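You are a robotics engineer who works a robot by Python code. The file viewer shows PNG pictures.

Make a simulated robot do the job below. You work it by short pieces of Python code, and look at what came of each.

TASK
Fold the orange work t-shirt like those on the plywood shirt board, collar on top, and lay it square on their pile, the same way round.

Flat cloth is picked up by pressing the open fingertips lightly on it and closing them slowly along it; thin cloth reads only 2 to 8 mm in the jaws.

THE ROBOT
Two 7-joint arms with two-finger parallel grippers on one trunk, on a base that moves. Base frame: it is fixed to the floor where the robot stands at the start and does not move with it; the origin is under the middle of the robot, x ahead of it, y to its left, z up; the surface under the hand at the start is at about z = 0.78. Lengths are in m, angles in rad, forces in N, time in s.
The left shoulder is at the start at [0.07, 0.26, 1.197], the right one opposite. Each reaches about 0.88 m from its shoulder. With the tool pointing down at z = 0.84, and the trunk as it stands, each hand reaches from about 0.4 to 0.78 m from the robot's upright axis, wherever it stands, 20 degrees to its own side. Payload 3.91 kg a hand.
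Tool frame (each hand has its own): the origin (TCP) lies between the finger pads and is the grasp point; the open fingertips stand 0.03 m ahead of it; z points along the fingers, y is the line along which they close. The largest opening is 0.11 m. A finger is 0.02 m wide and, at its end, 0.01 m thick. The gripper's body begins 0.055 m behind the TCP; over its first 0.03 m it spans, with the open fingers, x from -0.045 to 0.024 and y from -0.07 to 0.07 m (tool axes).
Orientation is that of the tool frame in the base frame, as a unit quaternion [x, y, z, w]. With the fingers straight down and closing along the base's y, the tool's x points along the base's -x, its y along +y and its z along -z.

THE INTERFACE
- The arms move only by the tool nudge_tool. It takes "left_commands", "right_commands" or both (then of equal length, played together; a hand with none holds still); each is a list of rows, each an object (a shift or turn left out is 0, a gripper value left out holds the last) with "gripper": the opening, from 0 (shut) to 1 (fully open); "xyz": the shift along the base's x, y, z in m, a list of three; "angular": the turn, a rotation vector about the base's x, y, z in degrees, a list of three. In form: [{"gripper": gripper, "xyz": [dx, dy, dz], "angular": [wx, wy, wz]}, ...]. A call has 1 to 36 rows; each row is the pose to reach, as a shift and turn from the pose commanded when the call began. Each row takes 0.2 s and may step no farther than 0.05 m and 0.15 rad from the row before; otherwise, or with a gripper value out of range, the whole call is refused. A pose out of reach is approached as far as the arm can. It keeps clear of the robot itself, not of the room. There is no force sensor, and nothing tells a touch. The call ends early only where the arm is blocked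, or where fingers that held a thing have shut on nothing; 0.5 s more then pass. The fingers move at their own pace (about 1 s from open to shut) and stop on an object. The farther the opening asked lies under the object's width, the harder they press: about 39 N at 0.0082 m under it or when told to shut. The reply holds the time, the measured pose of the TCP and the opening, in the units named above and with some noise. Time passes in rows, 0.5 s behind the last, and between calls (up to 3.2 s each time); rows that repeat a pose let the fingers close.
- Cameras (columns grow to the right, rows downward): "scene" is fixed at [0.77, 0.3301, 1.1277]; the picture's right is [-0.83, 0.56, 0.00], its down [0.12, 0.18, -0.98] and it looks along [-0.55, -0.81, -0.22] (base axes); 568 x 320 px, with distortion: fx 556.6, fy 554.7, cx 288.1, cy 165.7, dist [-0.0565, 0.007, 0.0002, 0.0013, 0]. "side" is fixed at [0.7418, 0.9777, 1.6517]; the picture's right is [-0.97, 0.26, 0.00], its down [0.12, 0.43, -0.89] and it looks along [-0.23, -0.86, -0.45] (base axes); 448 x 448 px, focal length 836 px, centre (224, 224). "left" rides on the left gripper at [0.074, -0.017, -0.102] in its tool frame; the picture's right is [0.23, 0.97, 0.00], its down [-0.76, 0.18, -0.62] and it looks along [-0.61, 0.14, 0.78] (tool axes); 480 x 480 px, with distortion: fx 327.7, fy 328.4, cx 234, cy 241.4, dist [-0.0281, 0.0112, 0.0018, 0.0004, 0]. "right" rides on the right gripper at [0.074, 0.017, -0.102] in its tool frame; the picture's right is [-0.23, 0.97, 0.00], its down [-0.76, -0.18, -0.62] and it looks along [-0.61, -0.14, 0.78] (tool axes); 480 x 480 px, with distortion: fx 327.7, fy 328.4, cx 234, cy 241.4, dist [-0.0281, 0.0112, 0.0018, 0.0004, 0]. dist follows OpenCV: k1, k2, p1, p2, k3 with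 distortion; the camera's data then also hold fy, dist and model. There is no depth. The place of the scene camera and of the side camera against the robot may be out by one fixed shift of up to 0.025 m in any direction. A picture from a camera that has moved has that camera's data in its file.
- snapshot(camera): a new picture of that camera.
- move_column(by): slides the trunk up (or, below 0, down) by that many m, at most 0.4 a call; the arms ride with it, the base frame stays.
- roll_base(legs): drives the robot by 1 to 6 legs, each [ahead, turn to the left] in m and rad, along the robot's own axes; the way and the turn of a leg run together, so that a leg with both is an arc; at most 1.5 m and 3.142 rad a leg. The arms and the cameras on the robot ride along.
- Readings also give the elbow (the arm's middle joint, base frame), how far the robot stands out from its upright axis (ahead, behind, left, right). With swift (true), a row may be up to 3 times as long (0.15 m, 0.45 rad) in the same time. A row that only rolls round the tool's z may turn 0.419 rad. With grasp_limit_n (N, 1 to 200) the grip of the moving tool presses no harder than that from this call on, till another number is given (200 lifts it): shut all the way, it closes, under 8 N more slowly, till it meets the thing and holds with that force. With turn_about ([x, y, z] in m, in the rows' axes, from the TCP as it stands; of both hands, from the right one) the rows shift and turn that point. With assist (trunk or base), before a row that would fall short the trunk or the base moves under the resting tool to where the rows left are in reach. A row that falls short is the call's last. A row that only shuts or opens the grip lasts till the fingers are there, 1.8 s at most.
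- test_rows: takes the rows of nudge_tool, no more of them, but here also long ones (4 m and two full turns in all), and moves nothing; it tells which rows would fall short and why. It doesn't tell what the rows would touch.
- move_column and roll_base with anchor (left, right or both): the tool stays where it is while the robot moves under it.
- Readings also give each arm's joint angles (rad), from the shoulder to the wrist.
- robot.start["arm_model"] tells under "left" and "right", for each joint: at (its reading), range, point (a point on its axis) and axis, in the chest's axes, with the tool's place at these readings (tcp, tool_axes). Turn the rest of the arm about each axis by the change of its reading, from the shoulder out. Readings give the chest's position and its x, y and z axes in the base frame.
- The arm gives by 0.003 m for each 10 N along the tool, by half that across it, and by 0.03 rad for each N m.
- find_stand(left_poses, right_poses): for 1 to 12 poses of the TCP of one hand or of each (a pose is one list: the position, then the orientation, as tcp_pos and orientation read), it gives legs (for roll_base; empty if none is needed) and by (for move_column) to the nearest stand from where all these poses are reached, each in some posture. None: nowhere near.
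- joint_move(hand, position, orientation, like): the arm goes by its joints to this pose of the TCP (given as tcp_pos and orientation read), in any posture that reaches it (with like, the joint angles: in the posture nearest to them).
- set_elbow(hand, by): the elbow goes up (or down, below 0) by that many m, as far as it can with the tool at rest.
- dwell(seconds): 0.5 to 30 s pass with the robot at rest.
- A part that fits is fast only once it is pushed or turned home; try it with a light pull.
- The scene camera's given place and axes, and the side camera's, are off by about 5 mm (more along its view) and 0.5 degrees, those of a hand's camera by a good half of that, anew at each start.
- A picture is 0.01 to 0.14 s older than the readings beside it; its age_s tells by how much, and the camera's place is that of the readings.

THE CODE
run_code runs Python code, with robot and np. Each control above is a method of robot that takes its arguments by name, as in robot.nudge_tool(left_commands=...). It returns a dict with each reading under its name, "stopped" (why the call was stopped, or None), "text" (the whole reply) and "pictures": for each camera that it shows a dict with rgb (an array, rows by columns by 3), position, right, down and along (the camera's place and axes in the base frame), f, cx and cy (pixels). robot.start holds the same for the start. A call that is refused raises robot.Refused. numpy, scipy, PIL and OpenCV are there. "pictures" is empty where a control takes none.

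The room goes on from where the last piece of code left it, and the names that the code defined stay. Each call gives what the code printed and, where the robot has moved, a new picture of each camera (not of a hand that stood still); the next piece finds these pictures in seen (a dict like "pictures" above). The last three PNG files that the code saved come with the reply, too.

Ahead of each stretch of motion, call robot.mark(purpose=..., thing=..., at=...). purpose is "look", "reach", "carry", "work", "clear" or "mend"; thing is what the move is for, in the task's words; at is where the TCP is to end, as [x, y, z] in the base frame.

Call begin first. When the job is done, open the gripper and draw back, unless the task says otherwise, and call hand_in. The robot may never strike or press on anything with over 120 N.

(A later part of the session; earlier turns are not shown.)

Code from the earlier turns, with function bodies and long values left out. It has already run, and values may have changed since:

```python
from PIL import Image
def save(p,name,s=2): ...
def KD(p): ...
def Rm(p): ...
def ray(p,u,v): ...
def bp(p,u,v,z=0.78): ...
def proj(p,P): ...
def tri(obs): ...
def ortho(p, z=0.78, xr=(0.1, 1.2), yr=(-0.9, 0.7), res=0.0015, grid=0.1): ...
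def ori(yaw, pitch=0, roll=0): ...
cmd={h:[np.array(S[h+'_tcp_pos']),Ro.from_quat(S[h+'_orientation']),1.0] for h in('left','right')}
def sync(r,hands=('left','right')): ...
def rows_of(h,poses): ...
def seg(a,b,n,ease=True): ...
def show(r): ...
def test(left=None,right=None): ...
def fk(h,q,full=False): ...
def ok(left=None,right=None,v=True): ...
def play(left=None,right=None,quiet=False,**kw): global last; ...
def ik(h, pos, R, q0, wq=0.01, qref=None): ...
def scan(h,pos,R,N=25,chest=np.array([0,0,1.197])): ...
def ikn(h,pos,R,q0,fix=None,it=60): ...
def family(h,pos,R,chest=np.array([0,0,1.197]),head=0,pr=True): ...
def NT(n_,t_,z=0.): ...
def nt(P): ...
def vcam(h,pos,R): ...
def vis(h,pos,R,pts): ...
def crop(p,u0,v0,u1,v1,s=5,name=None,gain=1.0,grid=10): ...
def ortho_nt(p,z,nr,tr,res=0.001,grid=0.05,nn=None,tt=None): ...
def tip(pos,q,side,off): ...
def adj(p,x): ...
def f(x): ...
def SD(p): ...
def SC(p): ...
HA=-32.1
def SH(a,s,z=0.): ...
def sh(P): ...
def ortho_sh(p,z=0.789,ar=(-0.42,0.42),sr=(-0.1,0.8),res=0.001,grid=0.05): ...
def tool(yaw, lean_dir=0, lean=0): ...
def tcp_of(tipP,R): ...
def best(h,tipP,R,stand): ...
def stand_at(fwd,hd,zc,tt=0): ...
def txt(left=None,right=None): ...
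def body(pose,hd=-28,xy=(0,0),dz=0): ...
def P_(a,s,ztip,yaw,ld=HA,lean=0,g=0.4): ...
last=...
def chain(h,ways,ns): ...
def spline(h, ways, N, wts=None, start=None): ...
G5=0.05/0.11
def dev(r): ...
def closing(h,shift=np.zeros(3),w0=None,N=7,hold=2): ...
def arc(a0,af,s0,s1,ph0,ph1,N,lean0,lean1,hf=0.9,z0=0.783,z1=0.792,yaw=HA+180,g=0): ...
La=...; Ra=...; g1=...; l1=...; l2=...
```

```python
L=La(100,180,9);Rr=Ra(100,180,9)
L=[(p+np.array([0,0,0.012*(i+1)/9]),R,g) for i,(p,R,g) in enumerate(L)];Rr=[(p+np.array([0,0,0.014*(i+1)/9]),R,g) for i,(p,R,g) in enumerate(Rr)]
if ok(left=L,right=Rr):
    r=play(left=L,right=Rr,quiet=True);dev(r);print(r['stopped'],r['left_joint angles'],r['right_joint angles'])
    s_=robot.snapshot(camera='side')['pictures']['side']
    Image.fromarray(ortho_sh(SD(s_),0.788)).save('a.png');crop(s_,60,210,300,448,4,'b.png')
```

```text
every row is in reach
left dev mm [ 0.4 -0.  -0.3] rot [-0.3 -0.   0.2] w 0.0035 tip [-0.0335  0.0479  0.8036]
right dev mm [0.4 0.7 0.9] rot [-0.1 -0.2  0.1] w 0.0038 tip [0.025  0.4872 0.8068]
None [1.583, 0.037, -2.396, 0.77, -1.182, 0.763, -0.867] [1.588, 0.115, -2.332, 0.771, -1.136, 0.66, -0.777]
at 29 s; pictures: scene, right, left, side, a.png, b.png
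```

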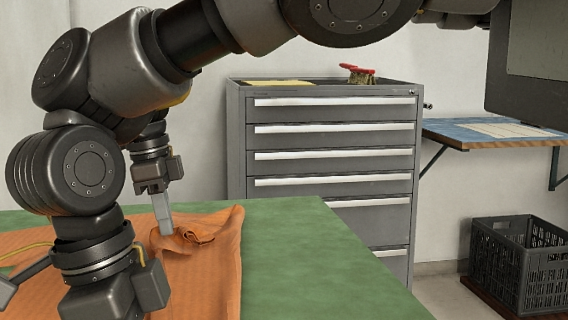

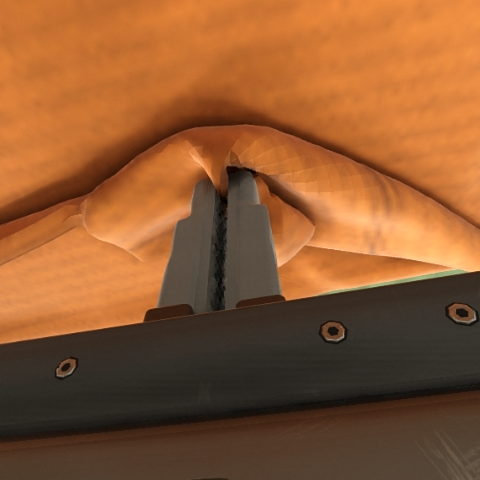

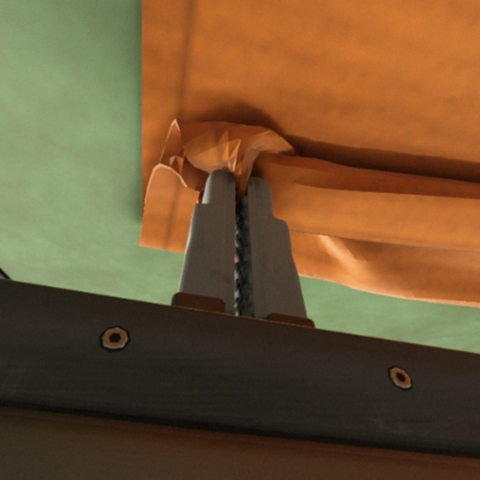

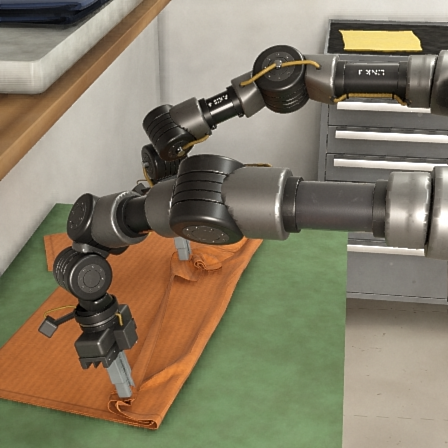

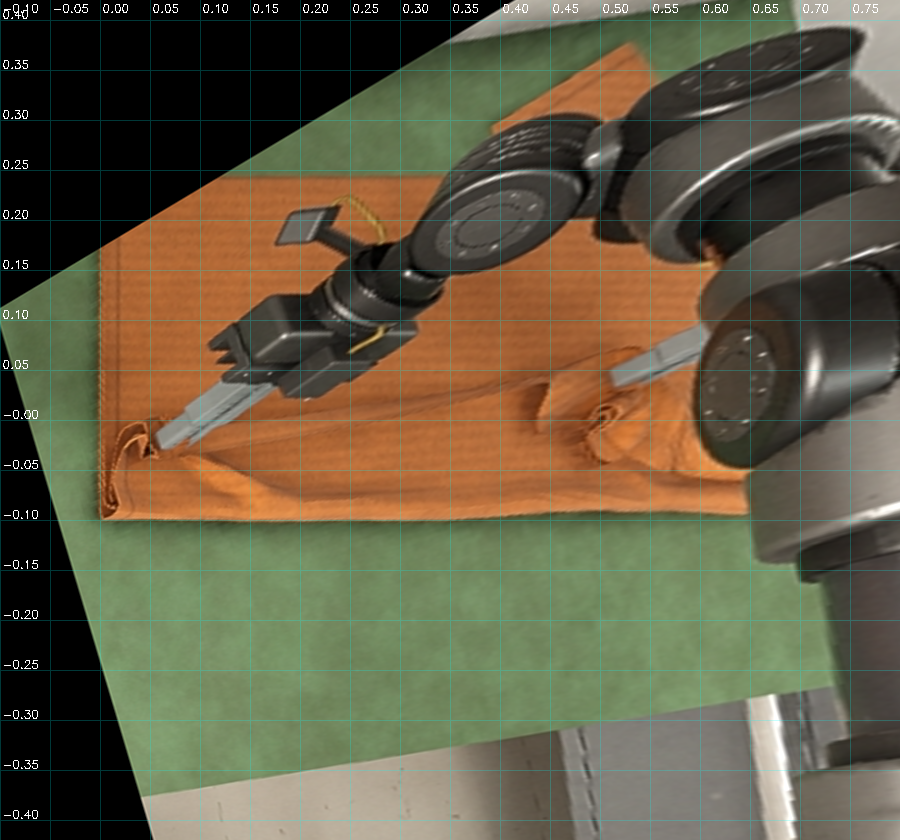

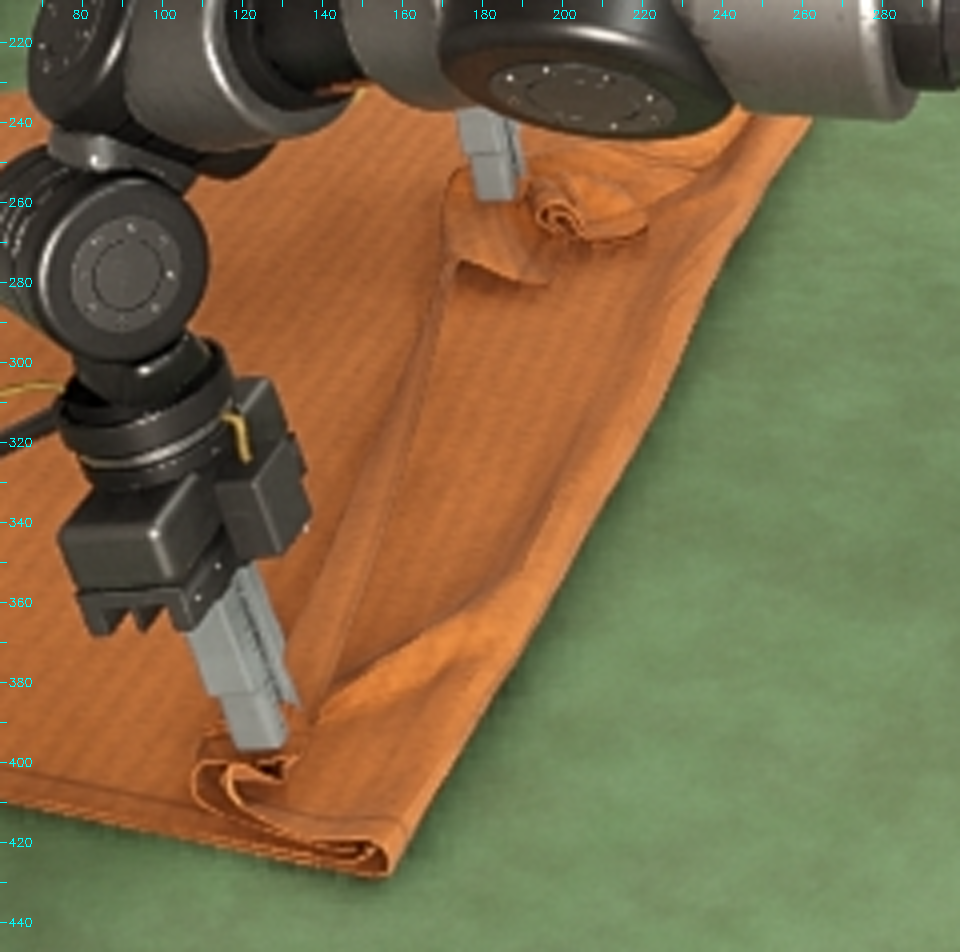

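```python
L=spline('left',[P_(-0.062,0.046,0.830,HA+180,lean=-22,g=0),P_(-0.098,0.044,0.832,HA+180,lean=-30,g=0)],7)
Rr=spline('right',[P_(-0.005,0.488,0.848,HA+180,lean=-16,g=0),P_(-0.048,0.490,0.855,HA+180,lean=-25,g=0)],7)
def look_side(z=0.787):
    s_=robot.snapshot(camera='side')['pictures']['side']
    Image.fromarray(ortho_sh(SD(s_),z)).save('a.png');crop(s_,20,200,300,448,4,'b.png');return s_
if ok(left=L,right=Rr):
    r=play(left=L,right=Rr,quiet=True);dev(r);print(r['stopped'],r['left_joint angles'],r['right_joint angles'])
    s_=look_side()
```

```text
every row is in reach
left dev mm [ 0.5  0.1 -0.2] rot [-0.3 -0.   0.2] w 0.0035 tip [-0.0976  0.0437  0.8318]
right dev mm [0.7 0.2 0.3] rot [ 0.1 -0.  -0.2] w 0.0038 tip [-0.0475  0.4894  0.8553]
None [1.637, 0.017, -2.524, 0.881, -1.279, 1.007, -0.916] [1.676, 0.126, -2.367, 0.908, -1.339, 0.874, -0.84]
at 32 s; pictures: scene, right, left, side, a.png, b.png
```

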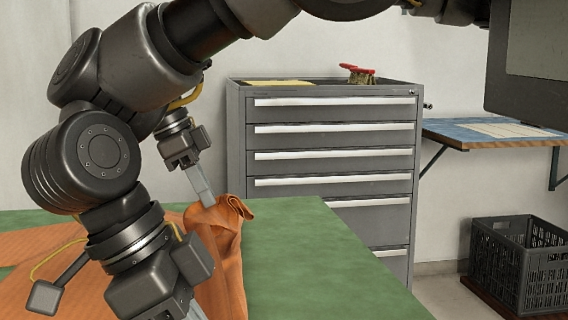

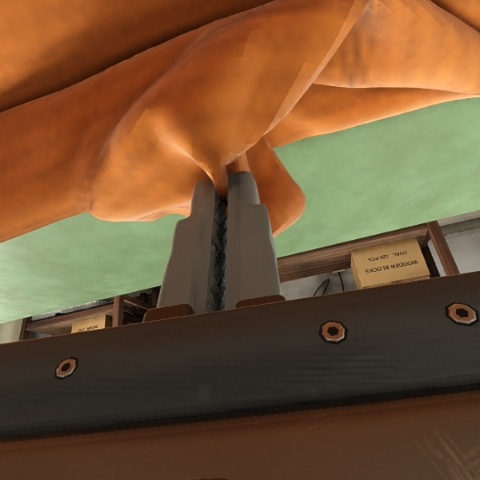

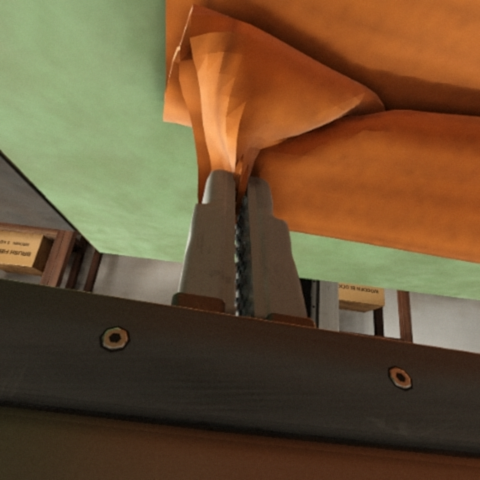

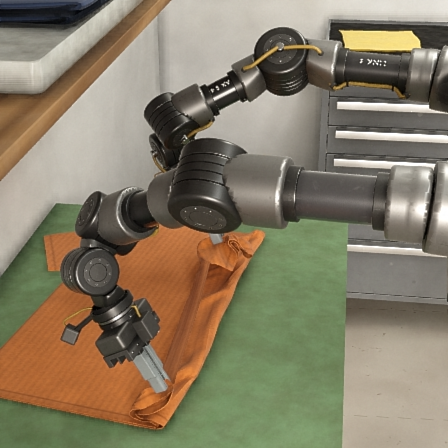

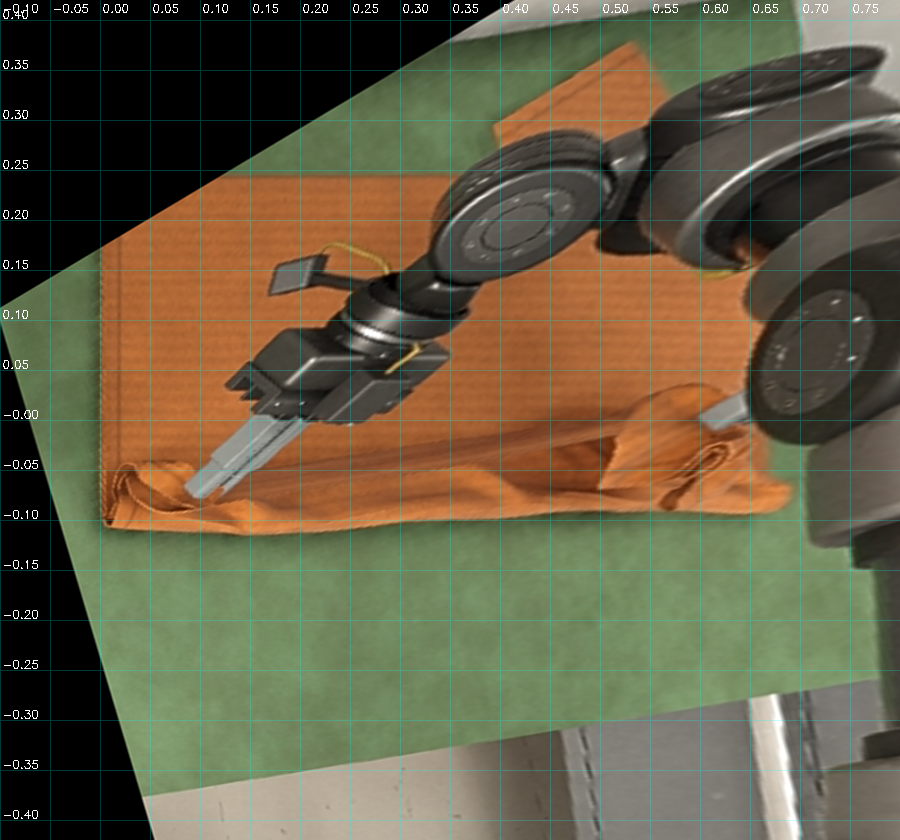

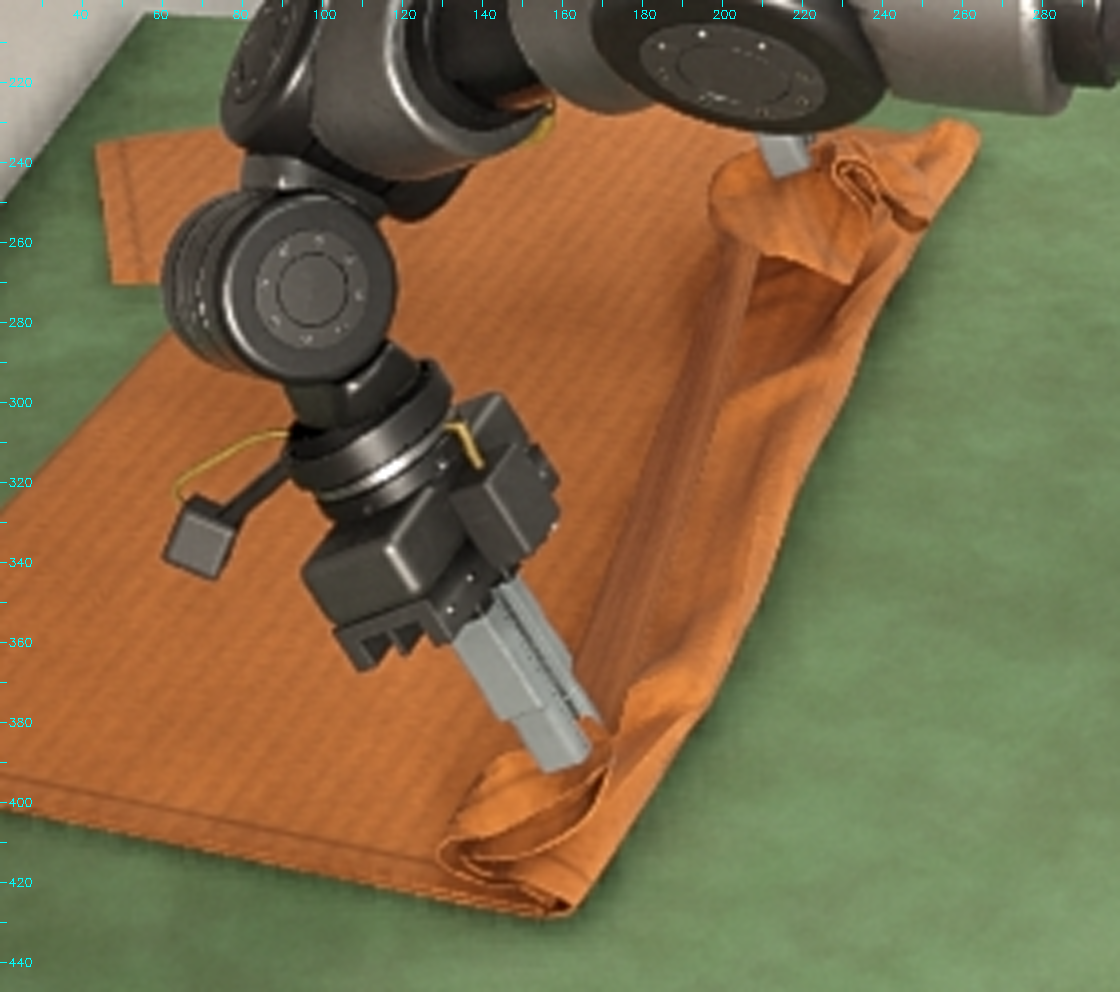

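```python
Y=HA+180
L=spline('left',[P_(-0.15,0.046,0.868,Y,lean=-15,g=0),P_(-0.20,0.048,0.845,Y,lean=0,g=0),P_(-0.165,0.046,0.850,Y,lean=-10,g=0),P_(-0.135,0.044,0.853,Y,lean=-22,g=0)],16,wts=[1.2,1,1,1])
Rr=spline('right',[P_(-0.14,0.492,0.925,Y,lean=-15,g=0),P_(-0.228,0.494,0.895,Y,lean=-8,g=0),P_(-0.18,0.494,0.90,Y,lean=-12,g=0),P_(-0.13,0.494,0.905,Y,lean=-22,g=0)],16,wts=[1.2,1,1,1])
if ok(left=L,right=Rr):
    robot.mark(purpose='mend',thing='near fold of the orange t-shirt',at=L[-1][0].tolist())
    r=play(left=L,right=Rr,quiet=True);dev(r);print(r['stopped'],r['left_joint angles'],r['right_joint angles'])
    s_=look_side()
```

```text
every row is in reach
left dev mm [-0.3 -0.4 -0.4] rot [ 0.2 -0.1 -0.2] w 0.0035 tip [-0.135   0.0443  0.8526]
right dev mm [0.7 0.9 0.6] rot [-0.2 -0.2  0.1] w 0.0038 tip [-0.1297  0.4929  0.9055]
None [1.716, 0.3, -2.15, 1.403, -1.283, 0.546, -0.604] [1.822, 0.429, -2.091, 1.609, -1.295, 0.567, -0.396]
at 36 s; pictures: scene, right, left, side, a.png, b.png
```

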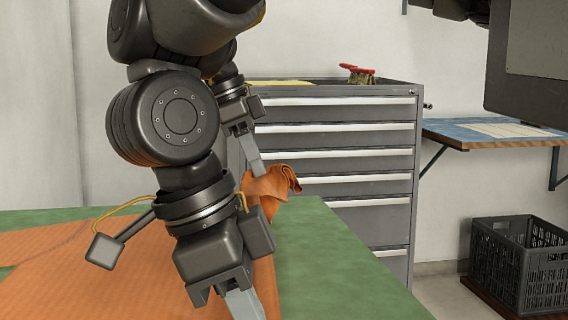

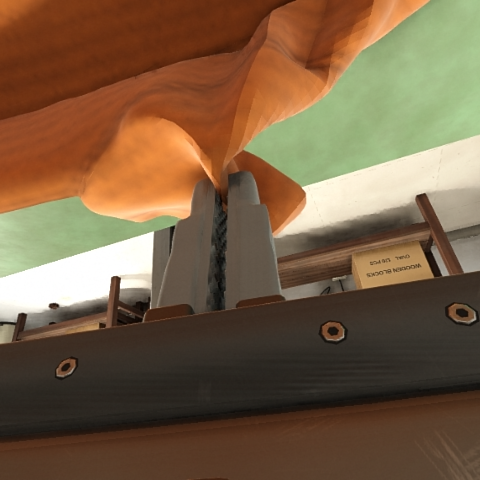

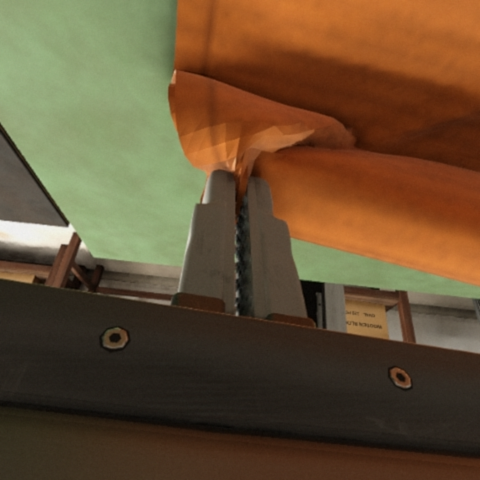

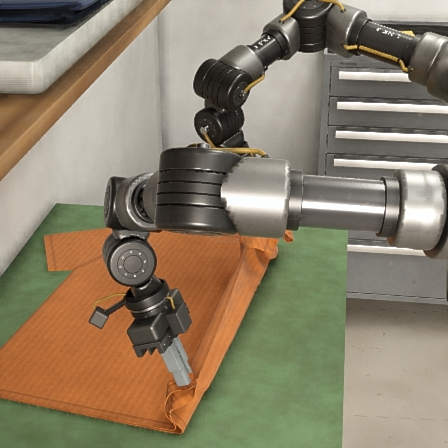

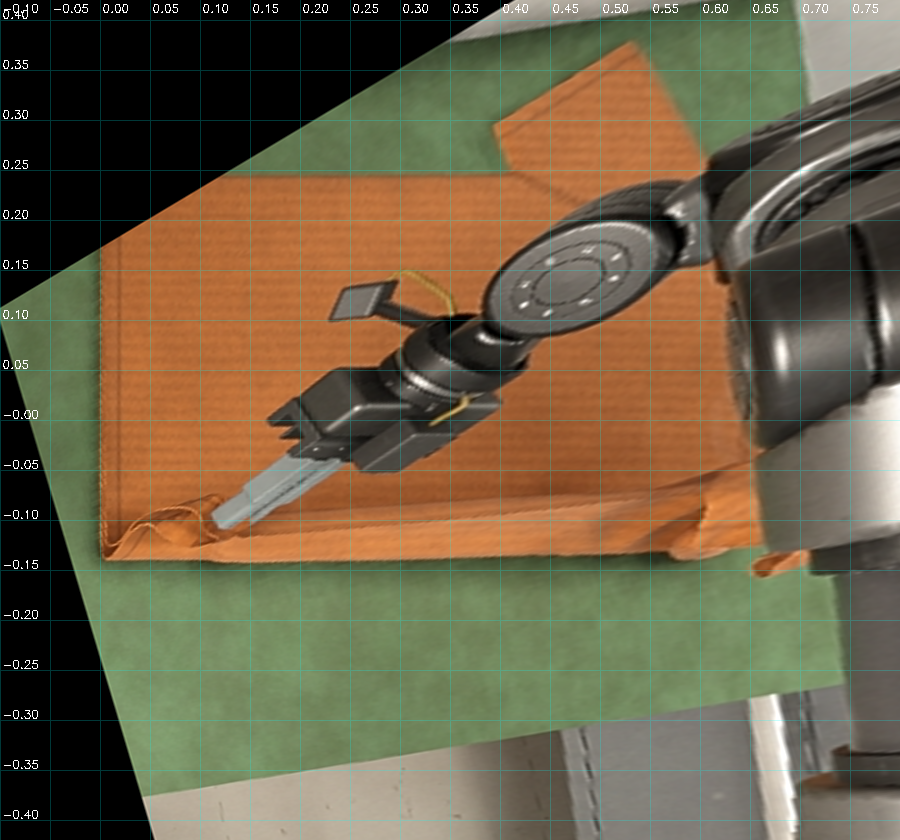

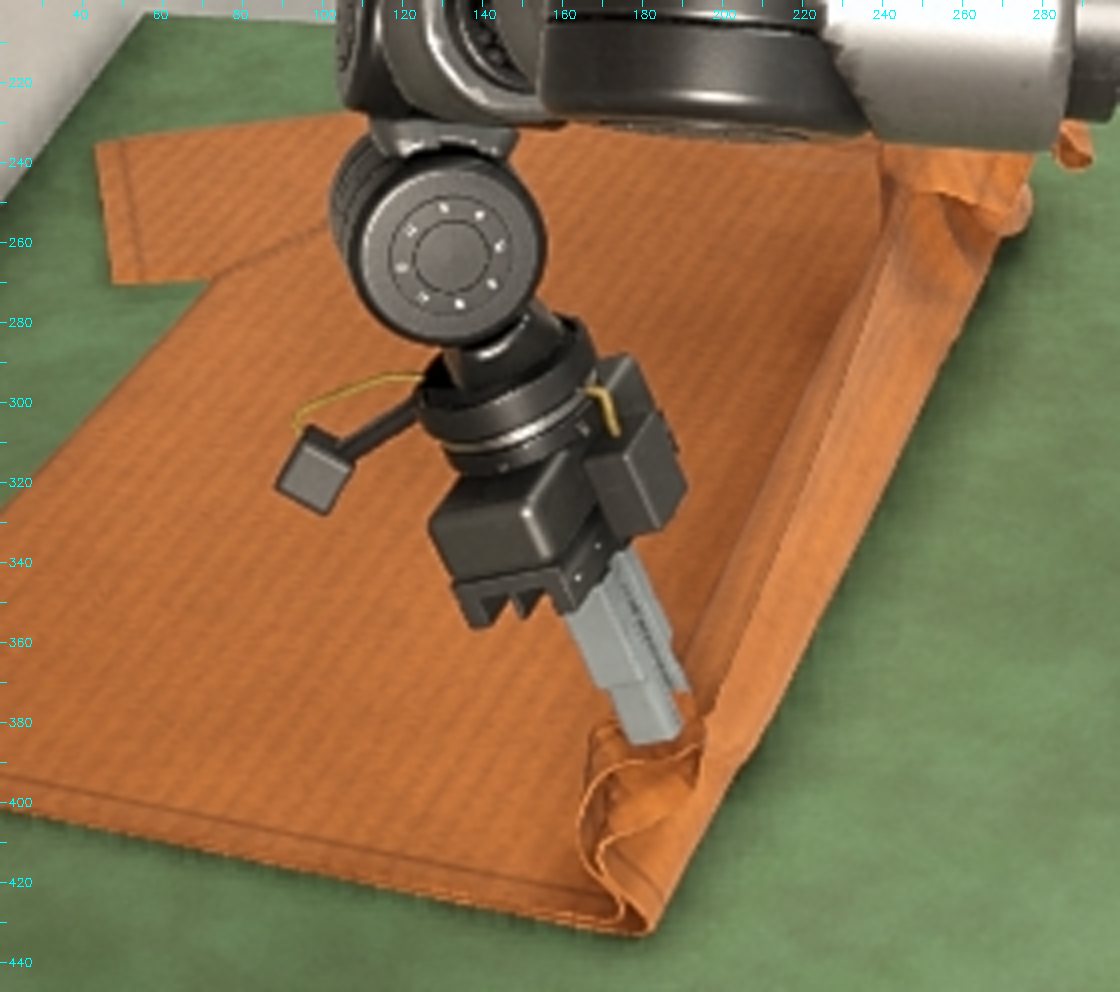

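```python
hd=last['robot x, y, heading'][2];FW=np.array([np.cos(hd),np.sin(hd),0])
def shifted(ps,d): return [(p-d,R,g) for p,R,g in ps]
for l1,l2 in[(-55,-55),(-50,-50),(-45,-45),(-40,-40)]:
    L=spline('left',[P_(-0.098,0.044,0.842,Y,lean=(l1-22)/2,g=0),P_(-0.075,0.044,0.815,Y,lean=l1,g=0)],9)
    Rr=spline('right',[P_(-0.062,0.494,0.875,Y,lean=(l2-22)/2,g=0),P_(-0.025,0.494,0.82,Y,lean=l2,g=0)],9)
    d=FW*0.12
    a_=seg(cmd['left'],shifted([cmd['left']],d)[0],5)+shifted(L,d);b_=seg(cmd['right'],shifted([cmd['right']],d)[0],5)+shifted(Rr,d)
    print(l1,l2,txt(left=a_,right=b_)[:400])
```

```text
-55 -55 left hand would fall short: row 13, 14 (row 13: joint 3, 5 at its end (1 is at the shoulder); short by 0.009 m and 0.052 rad; the last pose is in reach with the trunk moved by 0.15 m; with assist the robot looks for a place from which the rows are in reach)
right hand would fall short: row 12, 13, 14 (row 12: joint 3, 5 at its end (1 is at the shoulder); short by 0.005 m and 0.017 rad; no clear po
-50 -50 left hand would fall short: row 14 (row 14: joint 3, 5 at its end (1 is at the shoulder); short by 0.005 m and 0.035 rad; the last pose is in reach with the trunk moved by 0.15 m; with assist the robot looks for a place from which the rows are in reach)
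right hand would fall short: row 13, 14 (row 13: joint 3, 5 at its end (1 is at the shoulder); short by 0.005 m and 0.017 rad; the last pose is in
-45 -45 every row is in reach
-40 -40 every row is in reach
at 36 s; pictures: scene, side
```

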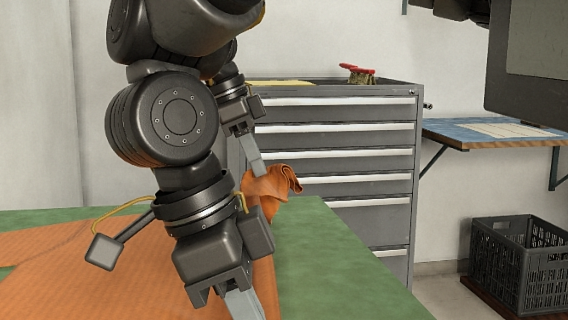

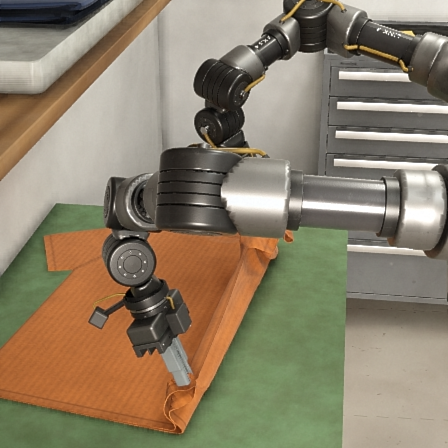

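```python
robot.mark(purpose='work',thing='fold the near side of the orange t-shirt over',at=P_(-0.075,0.044,0.815,Y,lean=-45)[0].tolist())
r=robot.roll_base(legs=[[0.12,0]],anchor='both');last=r;show(r);dev(r);sync(r)
L=spline('left',[P_(-0.098,0.044,0.842,Y,lean=-35,g=0),P_(-0.075,0.044,0.815,Y,lean=-45,g=0)],9)
Rr=spline('right',[P_(-0.062,0.494,0.875,Y,lean=-35,g=0),P_(-0.025,0.494,0.82,Y,lean=-45,g=0)],9)
if not r['stopped'] and ok(left=L,right=Rr):
    r=play(left=L,right=Rr,quiet=True);dev(r);print(r['stopped'],r['left_joint angles'],r['right_joint angles'])
    s_=look_side()
```

```text
stopped None
time 39.3
left_tcp_pos [0.5529, -0.0499, 0.881]
left_orientation [0.944, -0.27, -0.183, -0.051]
left_width 0.0035
left_joint angles [1.705, 0.496, -2.039, 1.979, -1.227, 0.328, -0.199]
left_elbow [0.667, 0.114, 1.23]
right_tcp_pos [0.3187, -0.4329, 0.9331]
right_orientation [0.944, -0.271, -0.182, -0.052]
right_width 0.0038
right_joint angles [1.812, 0.604, -1.986, 2.154, -1.23, 0.398, 0.005]
right_elbow [0.235, -0.639, 1.263]
trunk travel left (down, up) [-0.707, 0.233]
robot x, y, heading [0.1011, -0.0535, -0.49]
stands out [0.53, 0.28, 0.49, 0.53]
chest position [0.1041, -0.0561, 1.1972]
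left dev mm [-1.7  1.5  0.2] rot [-0.2 -0.   0.2] w 0.0035 tip [-0.1371  0.0437  0.8532]
right dev mm [-1.   2.4  0.3] rot [-0.1 -0.1  0.1] w 0.0038 tip [-0.132   0.4925  0.9052]
every row is in reach
left dev mm [ 0.3 -0.5 -0.4] rot [ 0.3 -0.2  0. ] w 0.0035 tip [-0.0745  0.0442  0.8146]
right dev mm [ 0.8 -0.3 -0.3] rot [-0.2  0.1 -0.3] w 0.0038 tip [-0.0242  0.4938  0.8197]
None [1.604, 0.049, -2.522, 1.122, -1.278, 1.059, -0.815] [1.569, 0.079, -2.559, 0.956, -1.388, 1.155, -0.937]
at 41 s; pictures: scene, right, left, side, a.png, b.png
```

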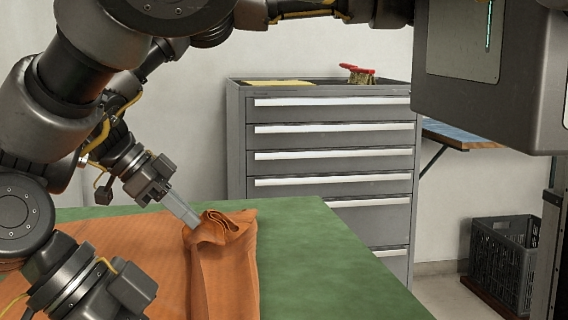

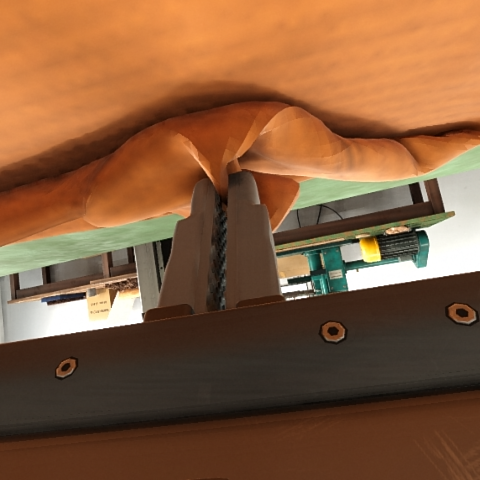

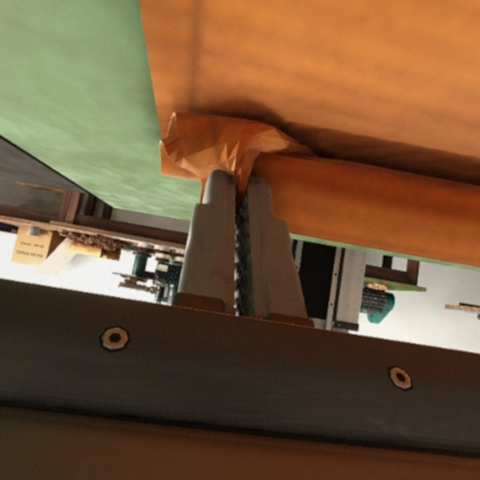

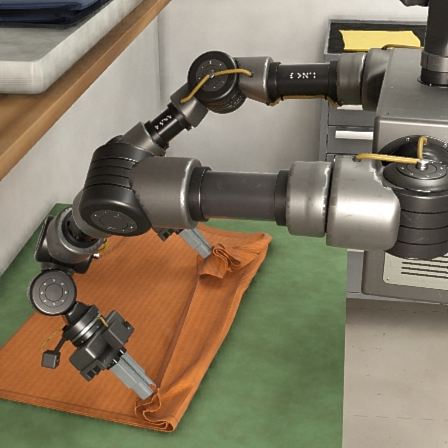

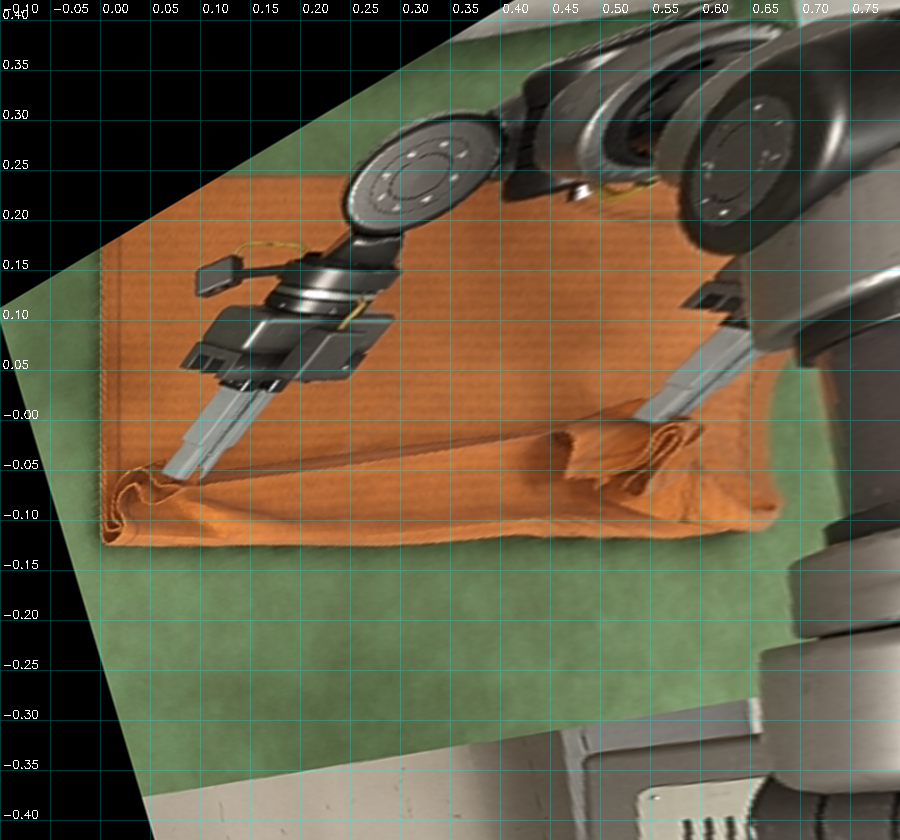

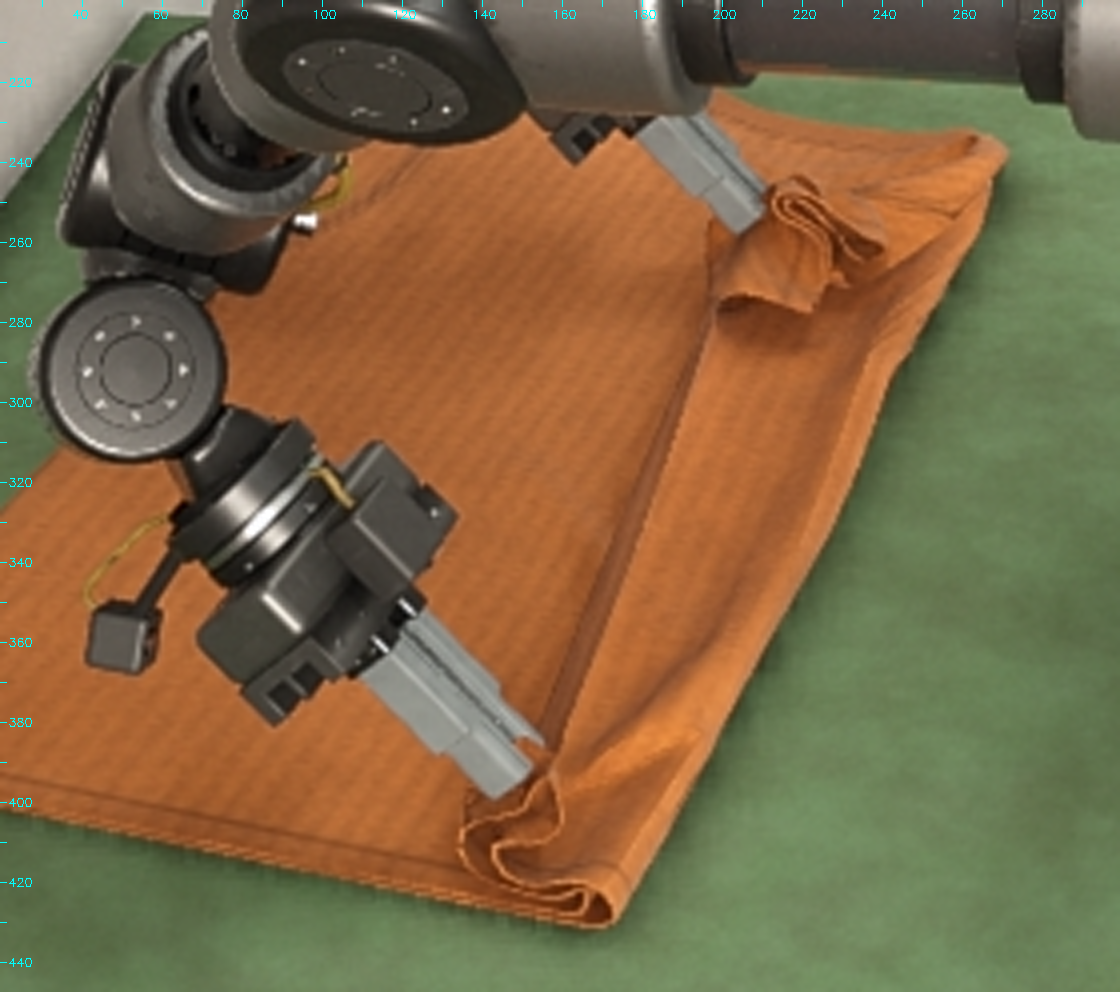

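```python
def opening(h,g,N=3):
    p,R,_=cmd[h];return [(p,R,g)]*N
L0=opening('left',0.35);R0=opening('right',0.35)
L=L0+spline('left',[P_(-0.03,0.044,0.825,Y,lean=-35,g=0.4),P_(0.05,0.05,0.90,Y,lean=0,g=G5)],10,start=L0[-1])
Rr=R0+spline('right',[P_(0.02,0.494,0.83,Y,lean=-33,g=0.4),P_(0.10,0.494,0.90,Y,lean=0,g=G5)],10,start=R0[-1])
if ok(left=L,right=Rr):
    robot.mark(purpose='clear',thing='near flap of the orange t-shirt',at=L[-1][0].tolist())
    r=play(left=L,right=Rr,quiet=True);dev(r);print(r['stopped'],r['left_joint angles'],r['right_joint angles'])
    s_=look_side()
```

```text
every row is in reach
left dev mm [-0.2 -0.1  0.1] rot [0.1 0.1 0.1] w 0.0486 tip [0.0498 0.0501 0.9001]
right dev mm [0.5 0.2 0.1] rot [-0.1  0.  -0.1] w 0.0508 tip [0.1004 0.4936 0.9001]
None [1.876, 0.347, -2.161, 1.593, -1.084, 0.276, -0.408] [1.857, 0.419, -2.157, 1.501, -1.122, 0.291, -0.433]
at 47 s; pictures: scene, right, left, side, a.png, b.png
```

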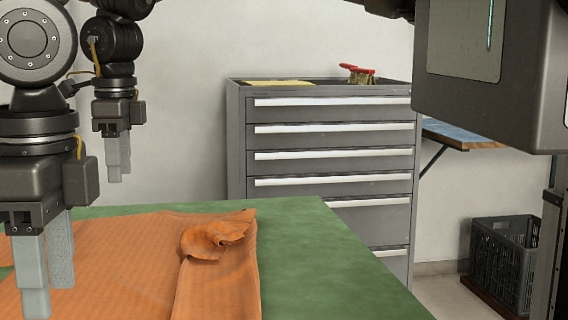

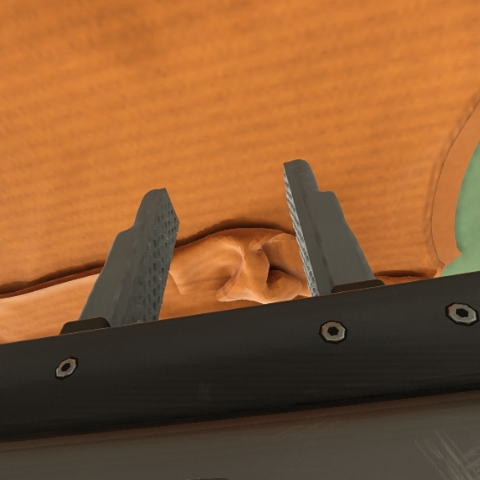

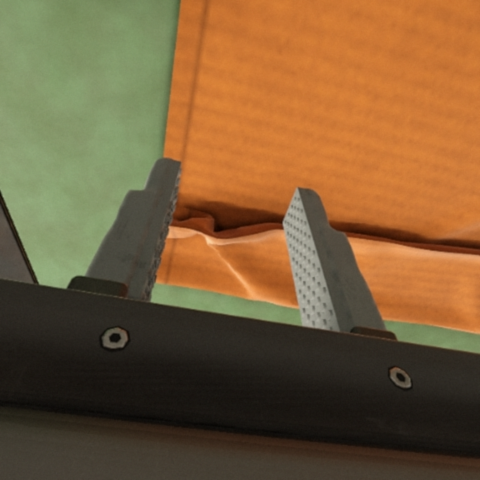

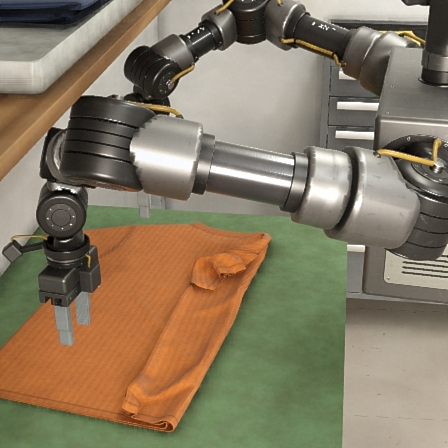

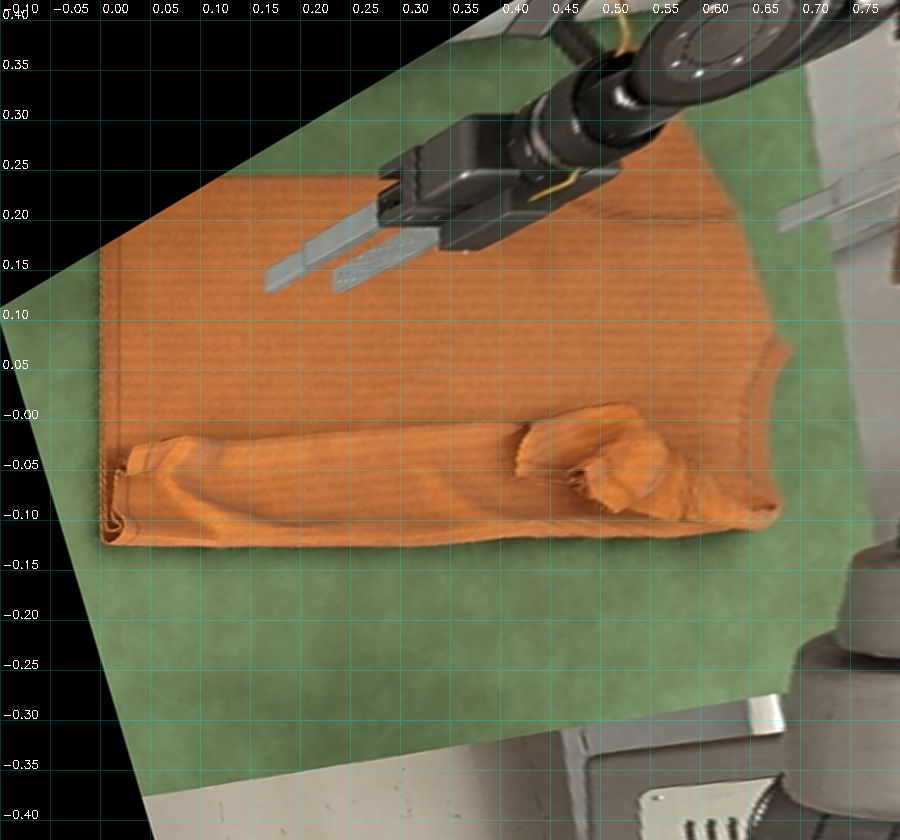

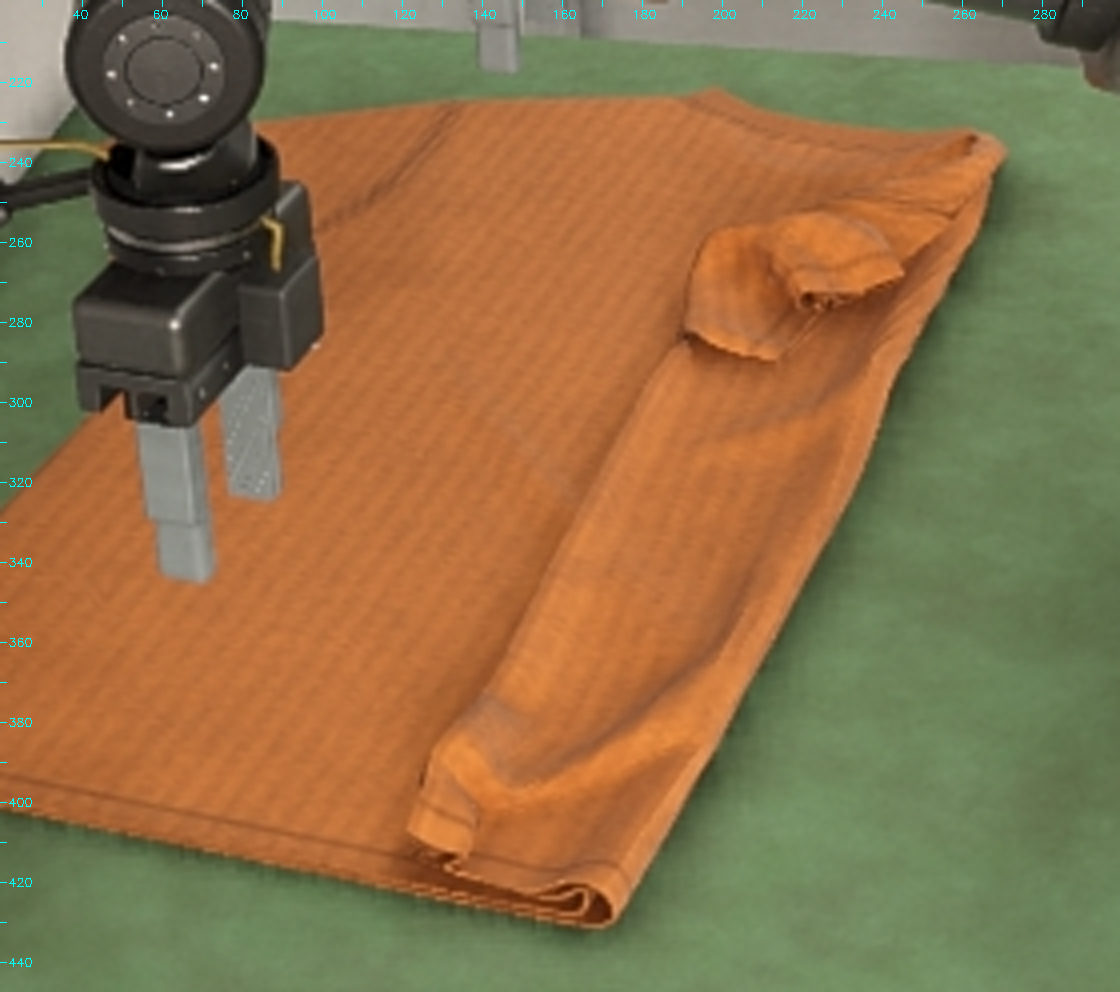

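```python
pr=robot.snapshot(camera='right')['pictures']['right'];pc=SC(robot.snapshot(camera='scene')['pictures']['scene']);ps=SD(s_)
crop(pr,140,200,340,330,6,'a.png');crop(pc,160,195,280,285,9,'b.png');crop(ps,175,220,285,305,10,'c.png')
```

```text
at 47 s; pictures: a.png, b.png, c.png
```

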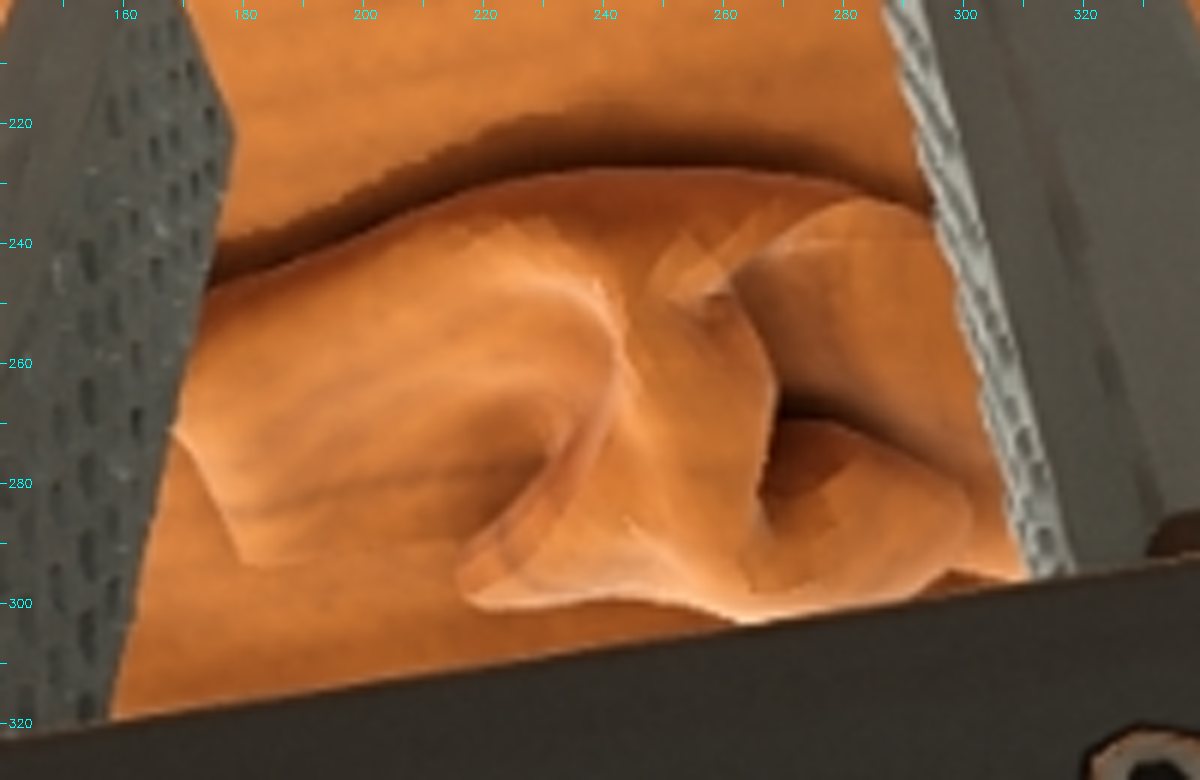

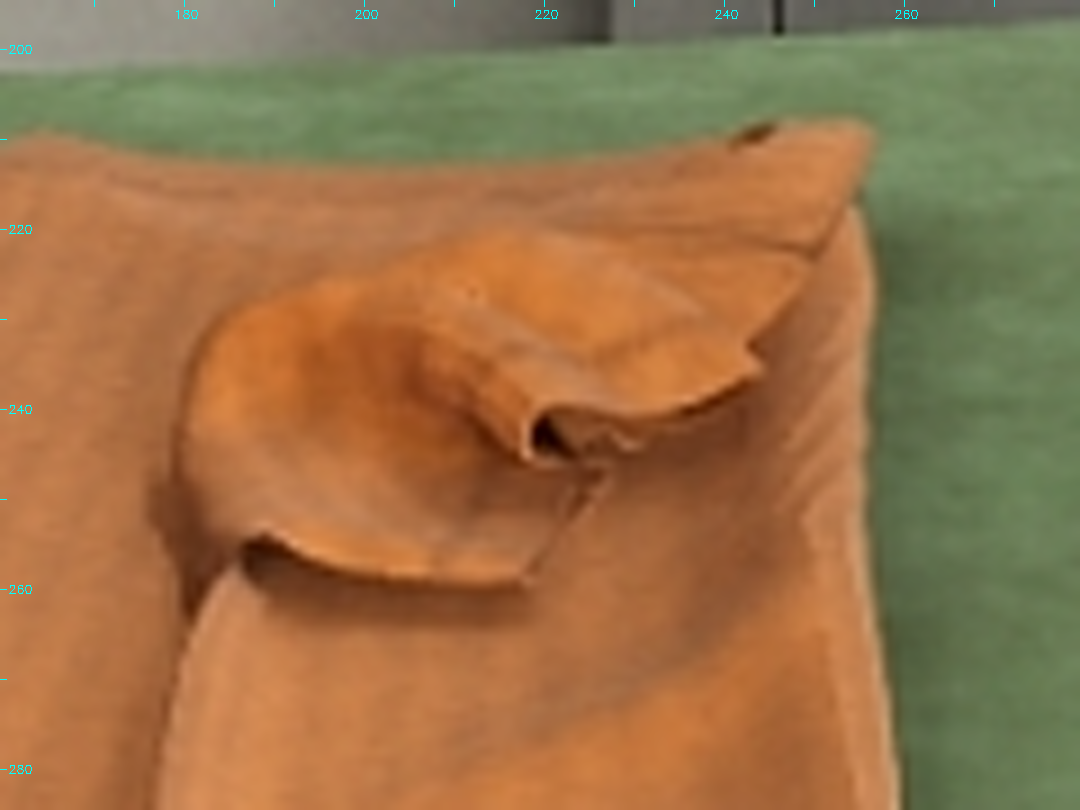

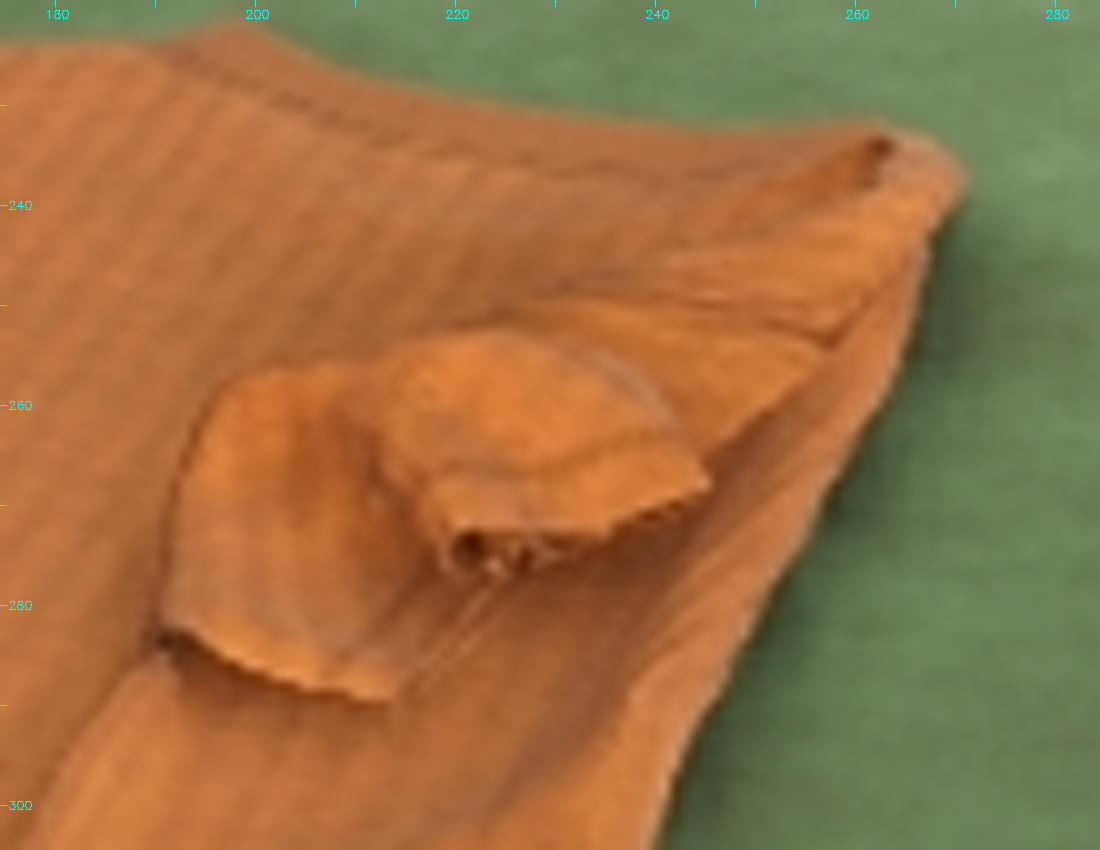

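```python
for nm,o in dict(inner=[(pr,180.5,293),(pc,218,259.5),(ps,213,289)],pleat=[(pr,216,296),(pc,219,243),(ps,220,274)],outer=[(pc,244,235.5),(ps,245.3,268)],mid=[(pr,264,303),(pc,232,240.5),(ps,235,273)],top=[(pc,215,220.5),(ps,224,252.5)],shoulder=[(pc,256.5,210),(ps,271,237.5)],armpit=[(pc,187,256),(ps,191,283.5)]).items():
    X,e=tri(o);print(nm,np.round(sh(X),3),e)
```

```text
inner [-0.062  0.397  0.799] [array([0.3, 0.6]), array([-1.2, -0.5]), array([0.6, 0.7])]
pleat [-0.062  0.437  0.81 ] [array([0.6, 0.4]), array([-0.1, -0.7]), array([-0.3,  0.7])]
outer [-0.099  0.491  0.801] [array([-0., -0.]), array([-0.,  0.])]
mid [-0.084  0.477  0.8  ] [array([-4.5, -6.5]), array([ 2.3, -1.2]), array([ 1. , -2.1])]
top [-0.051  0.502  0.825] [array([0.1, 0.1]), array([-0.1, -0.1])]
shoulder [-0.116  0.633  0.802] [array([-0.2, -0.3]), array([0.2, 0.2])]
armpit [-0.017  0.395  0.806] [array([-0.5, -0.5]), array([0.3, 0.4])]
at 47 s; pictures: none, as the robot has not moved
```

```python
Rr=spline('right',[P_(-0.075,0.505,0.85,Y,lean=10,g=0.4)],8)
if ok(right=Rr):
    robot.mark(purpose='mend',thing='doubled-back near sleeve of the orange t-shirt',at=Rr[-1][0].tolist())
    r=play(right=Rr,quiet=True);dev(r)
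    pr2=robot.snapshot(camera='right')['pictures']['right'];save(pr2,'a.png',2)
    Image.fromarray(ortho_sh(pr2,0.80,(-0.16,0.06),(0.36,0.66),0.0003,0.02)).save('b.png')
```

```text
every row is in reach
left dev mm [ 0.2 -0.2 -0.5] rot [0.1 0.1 0.1] w 0.0486 tip [0.0502 0.05   0.8995]
right dev mm [-0.3  0.1 -0.2] rot [-0.1 -0.  -0.1] w 0.0448 tip [-0.0752  0.5051  0.8498]
at 49 s; pictures: scene, right, side, a.png, b.png
```

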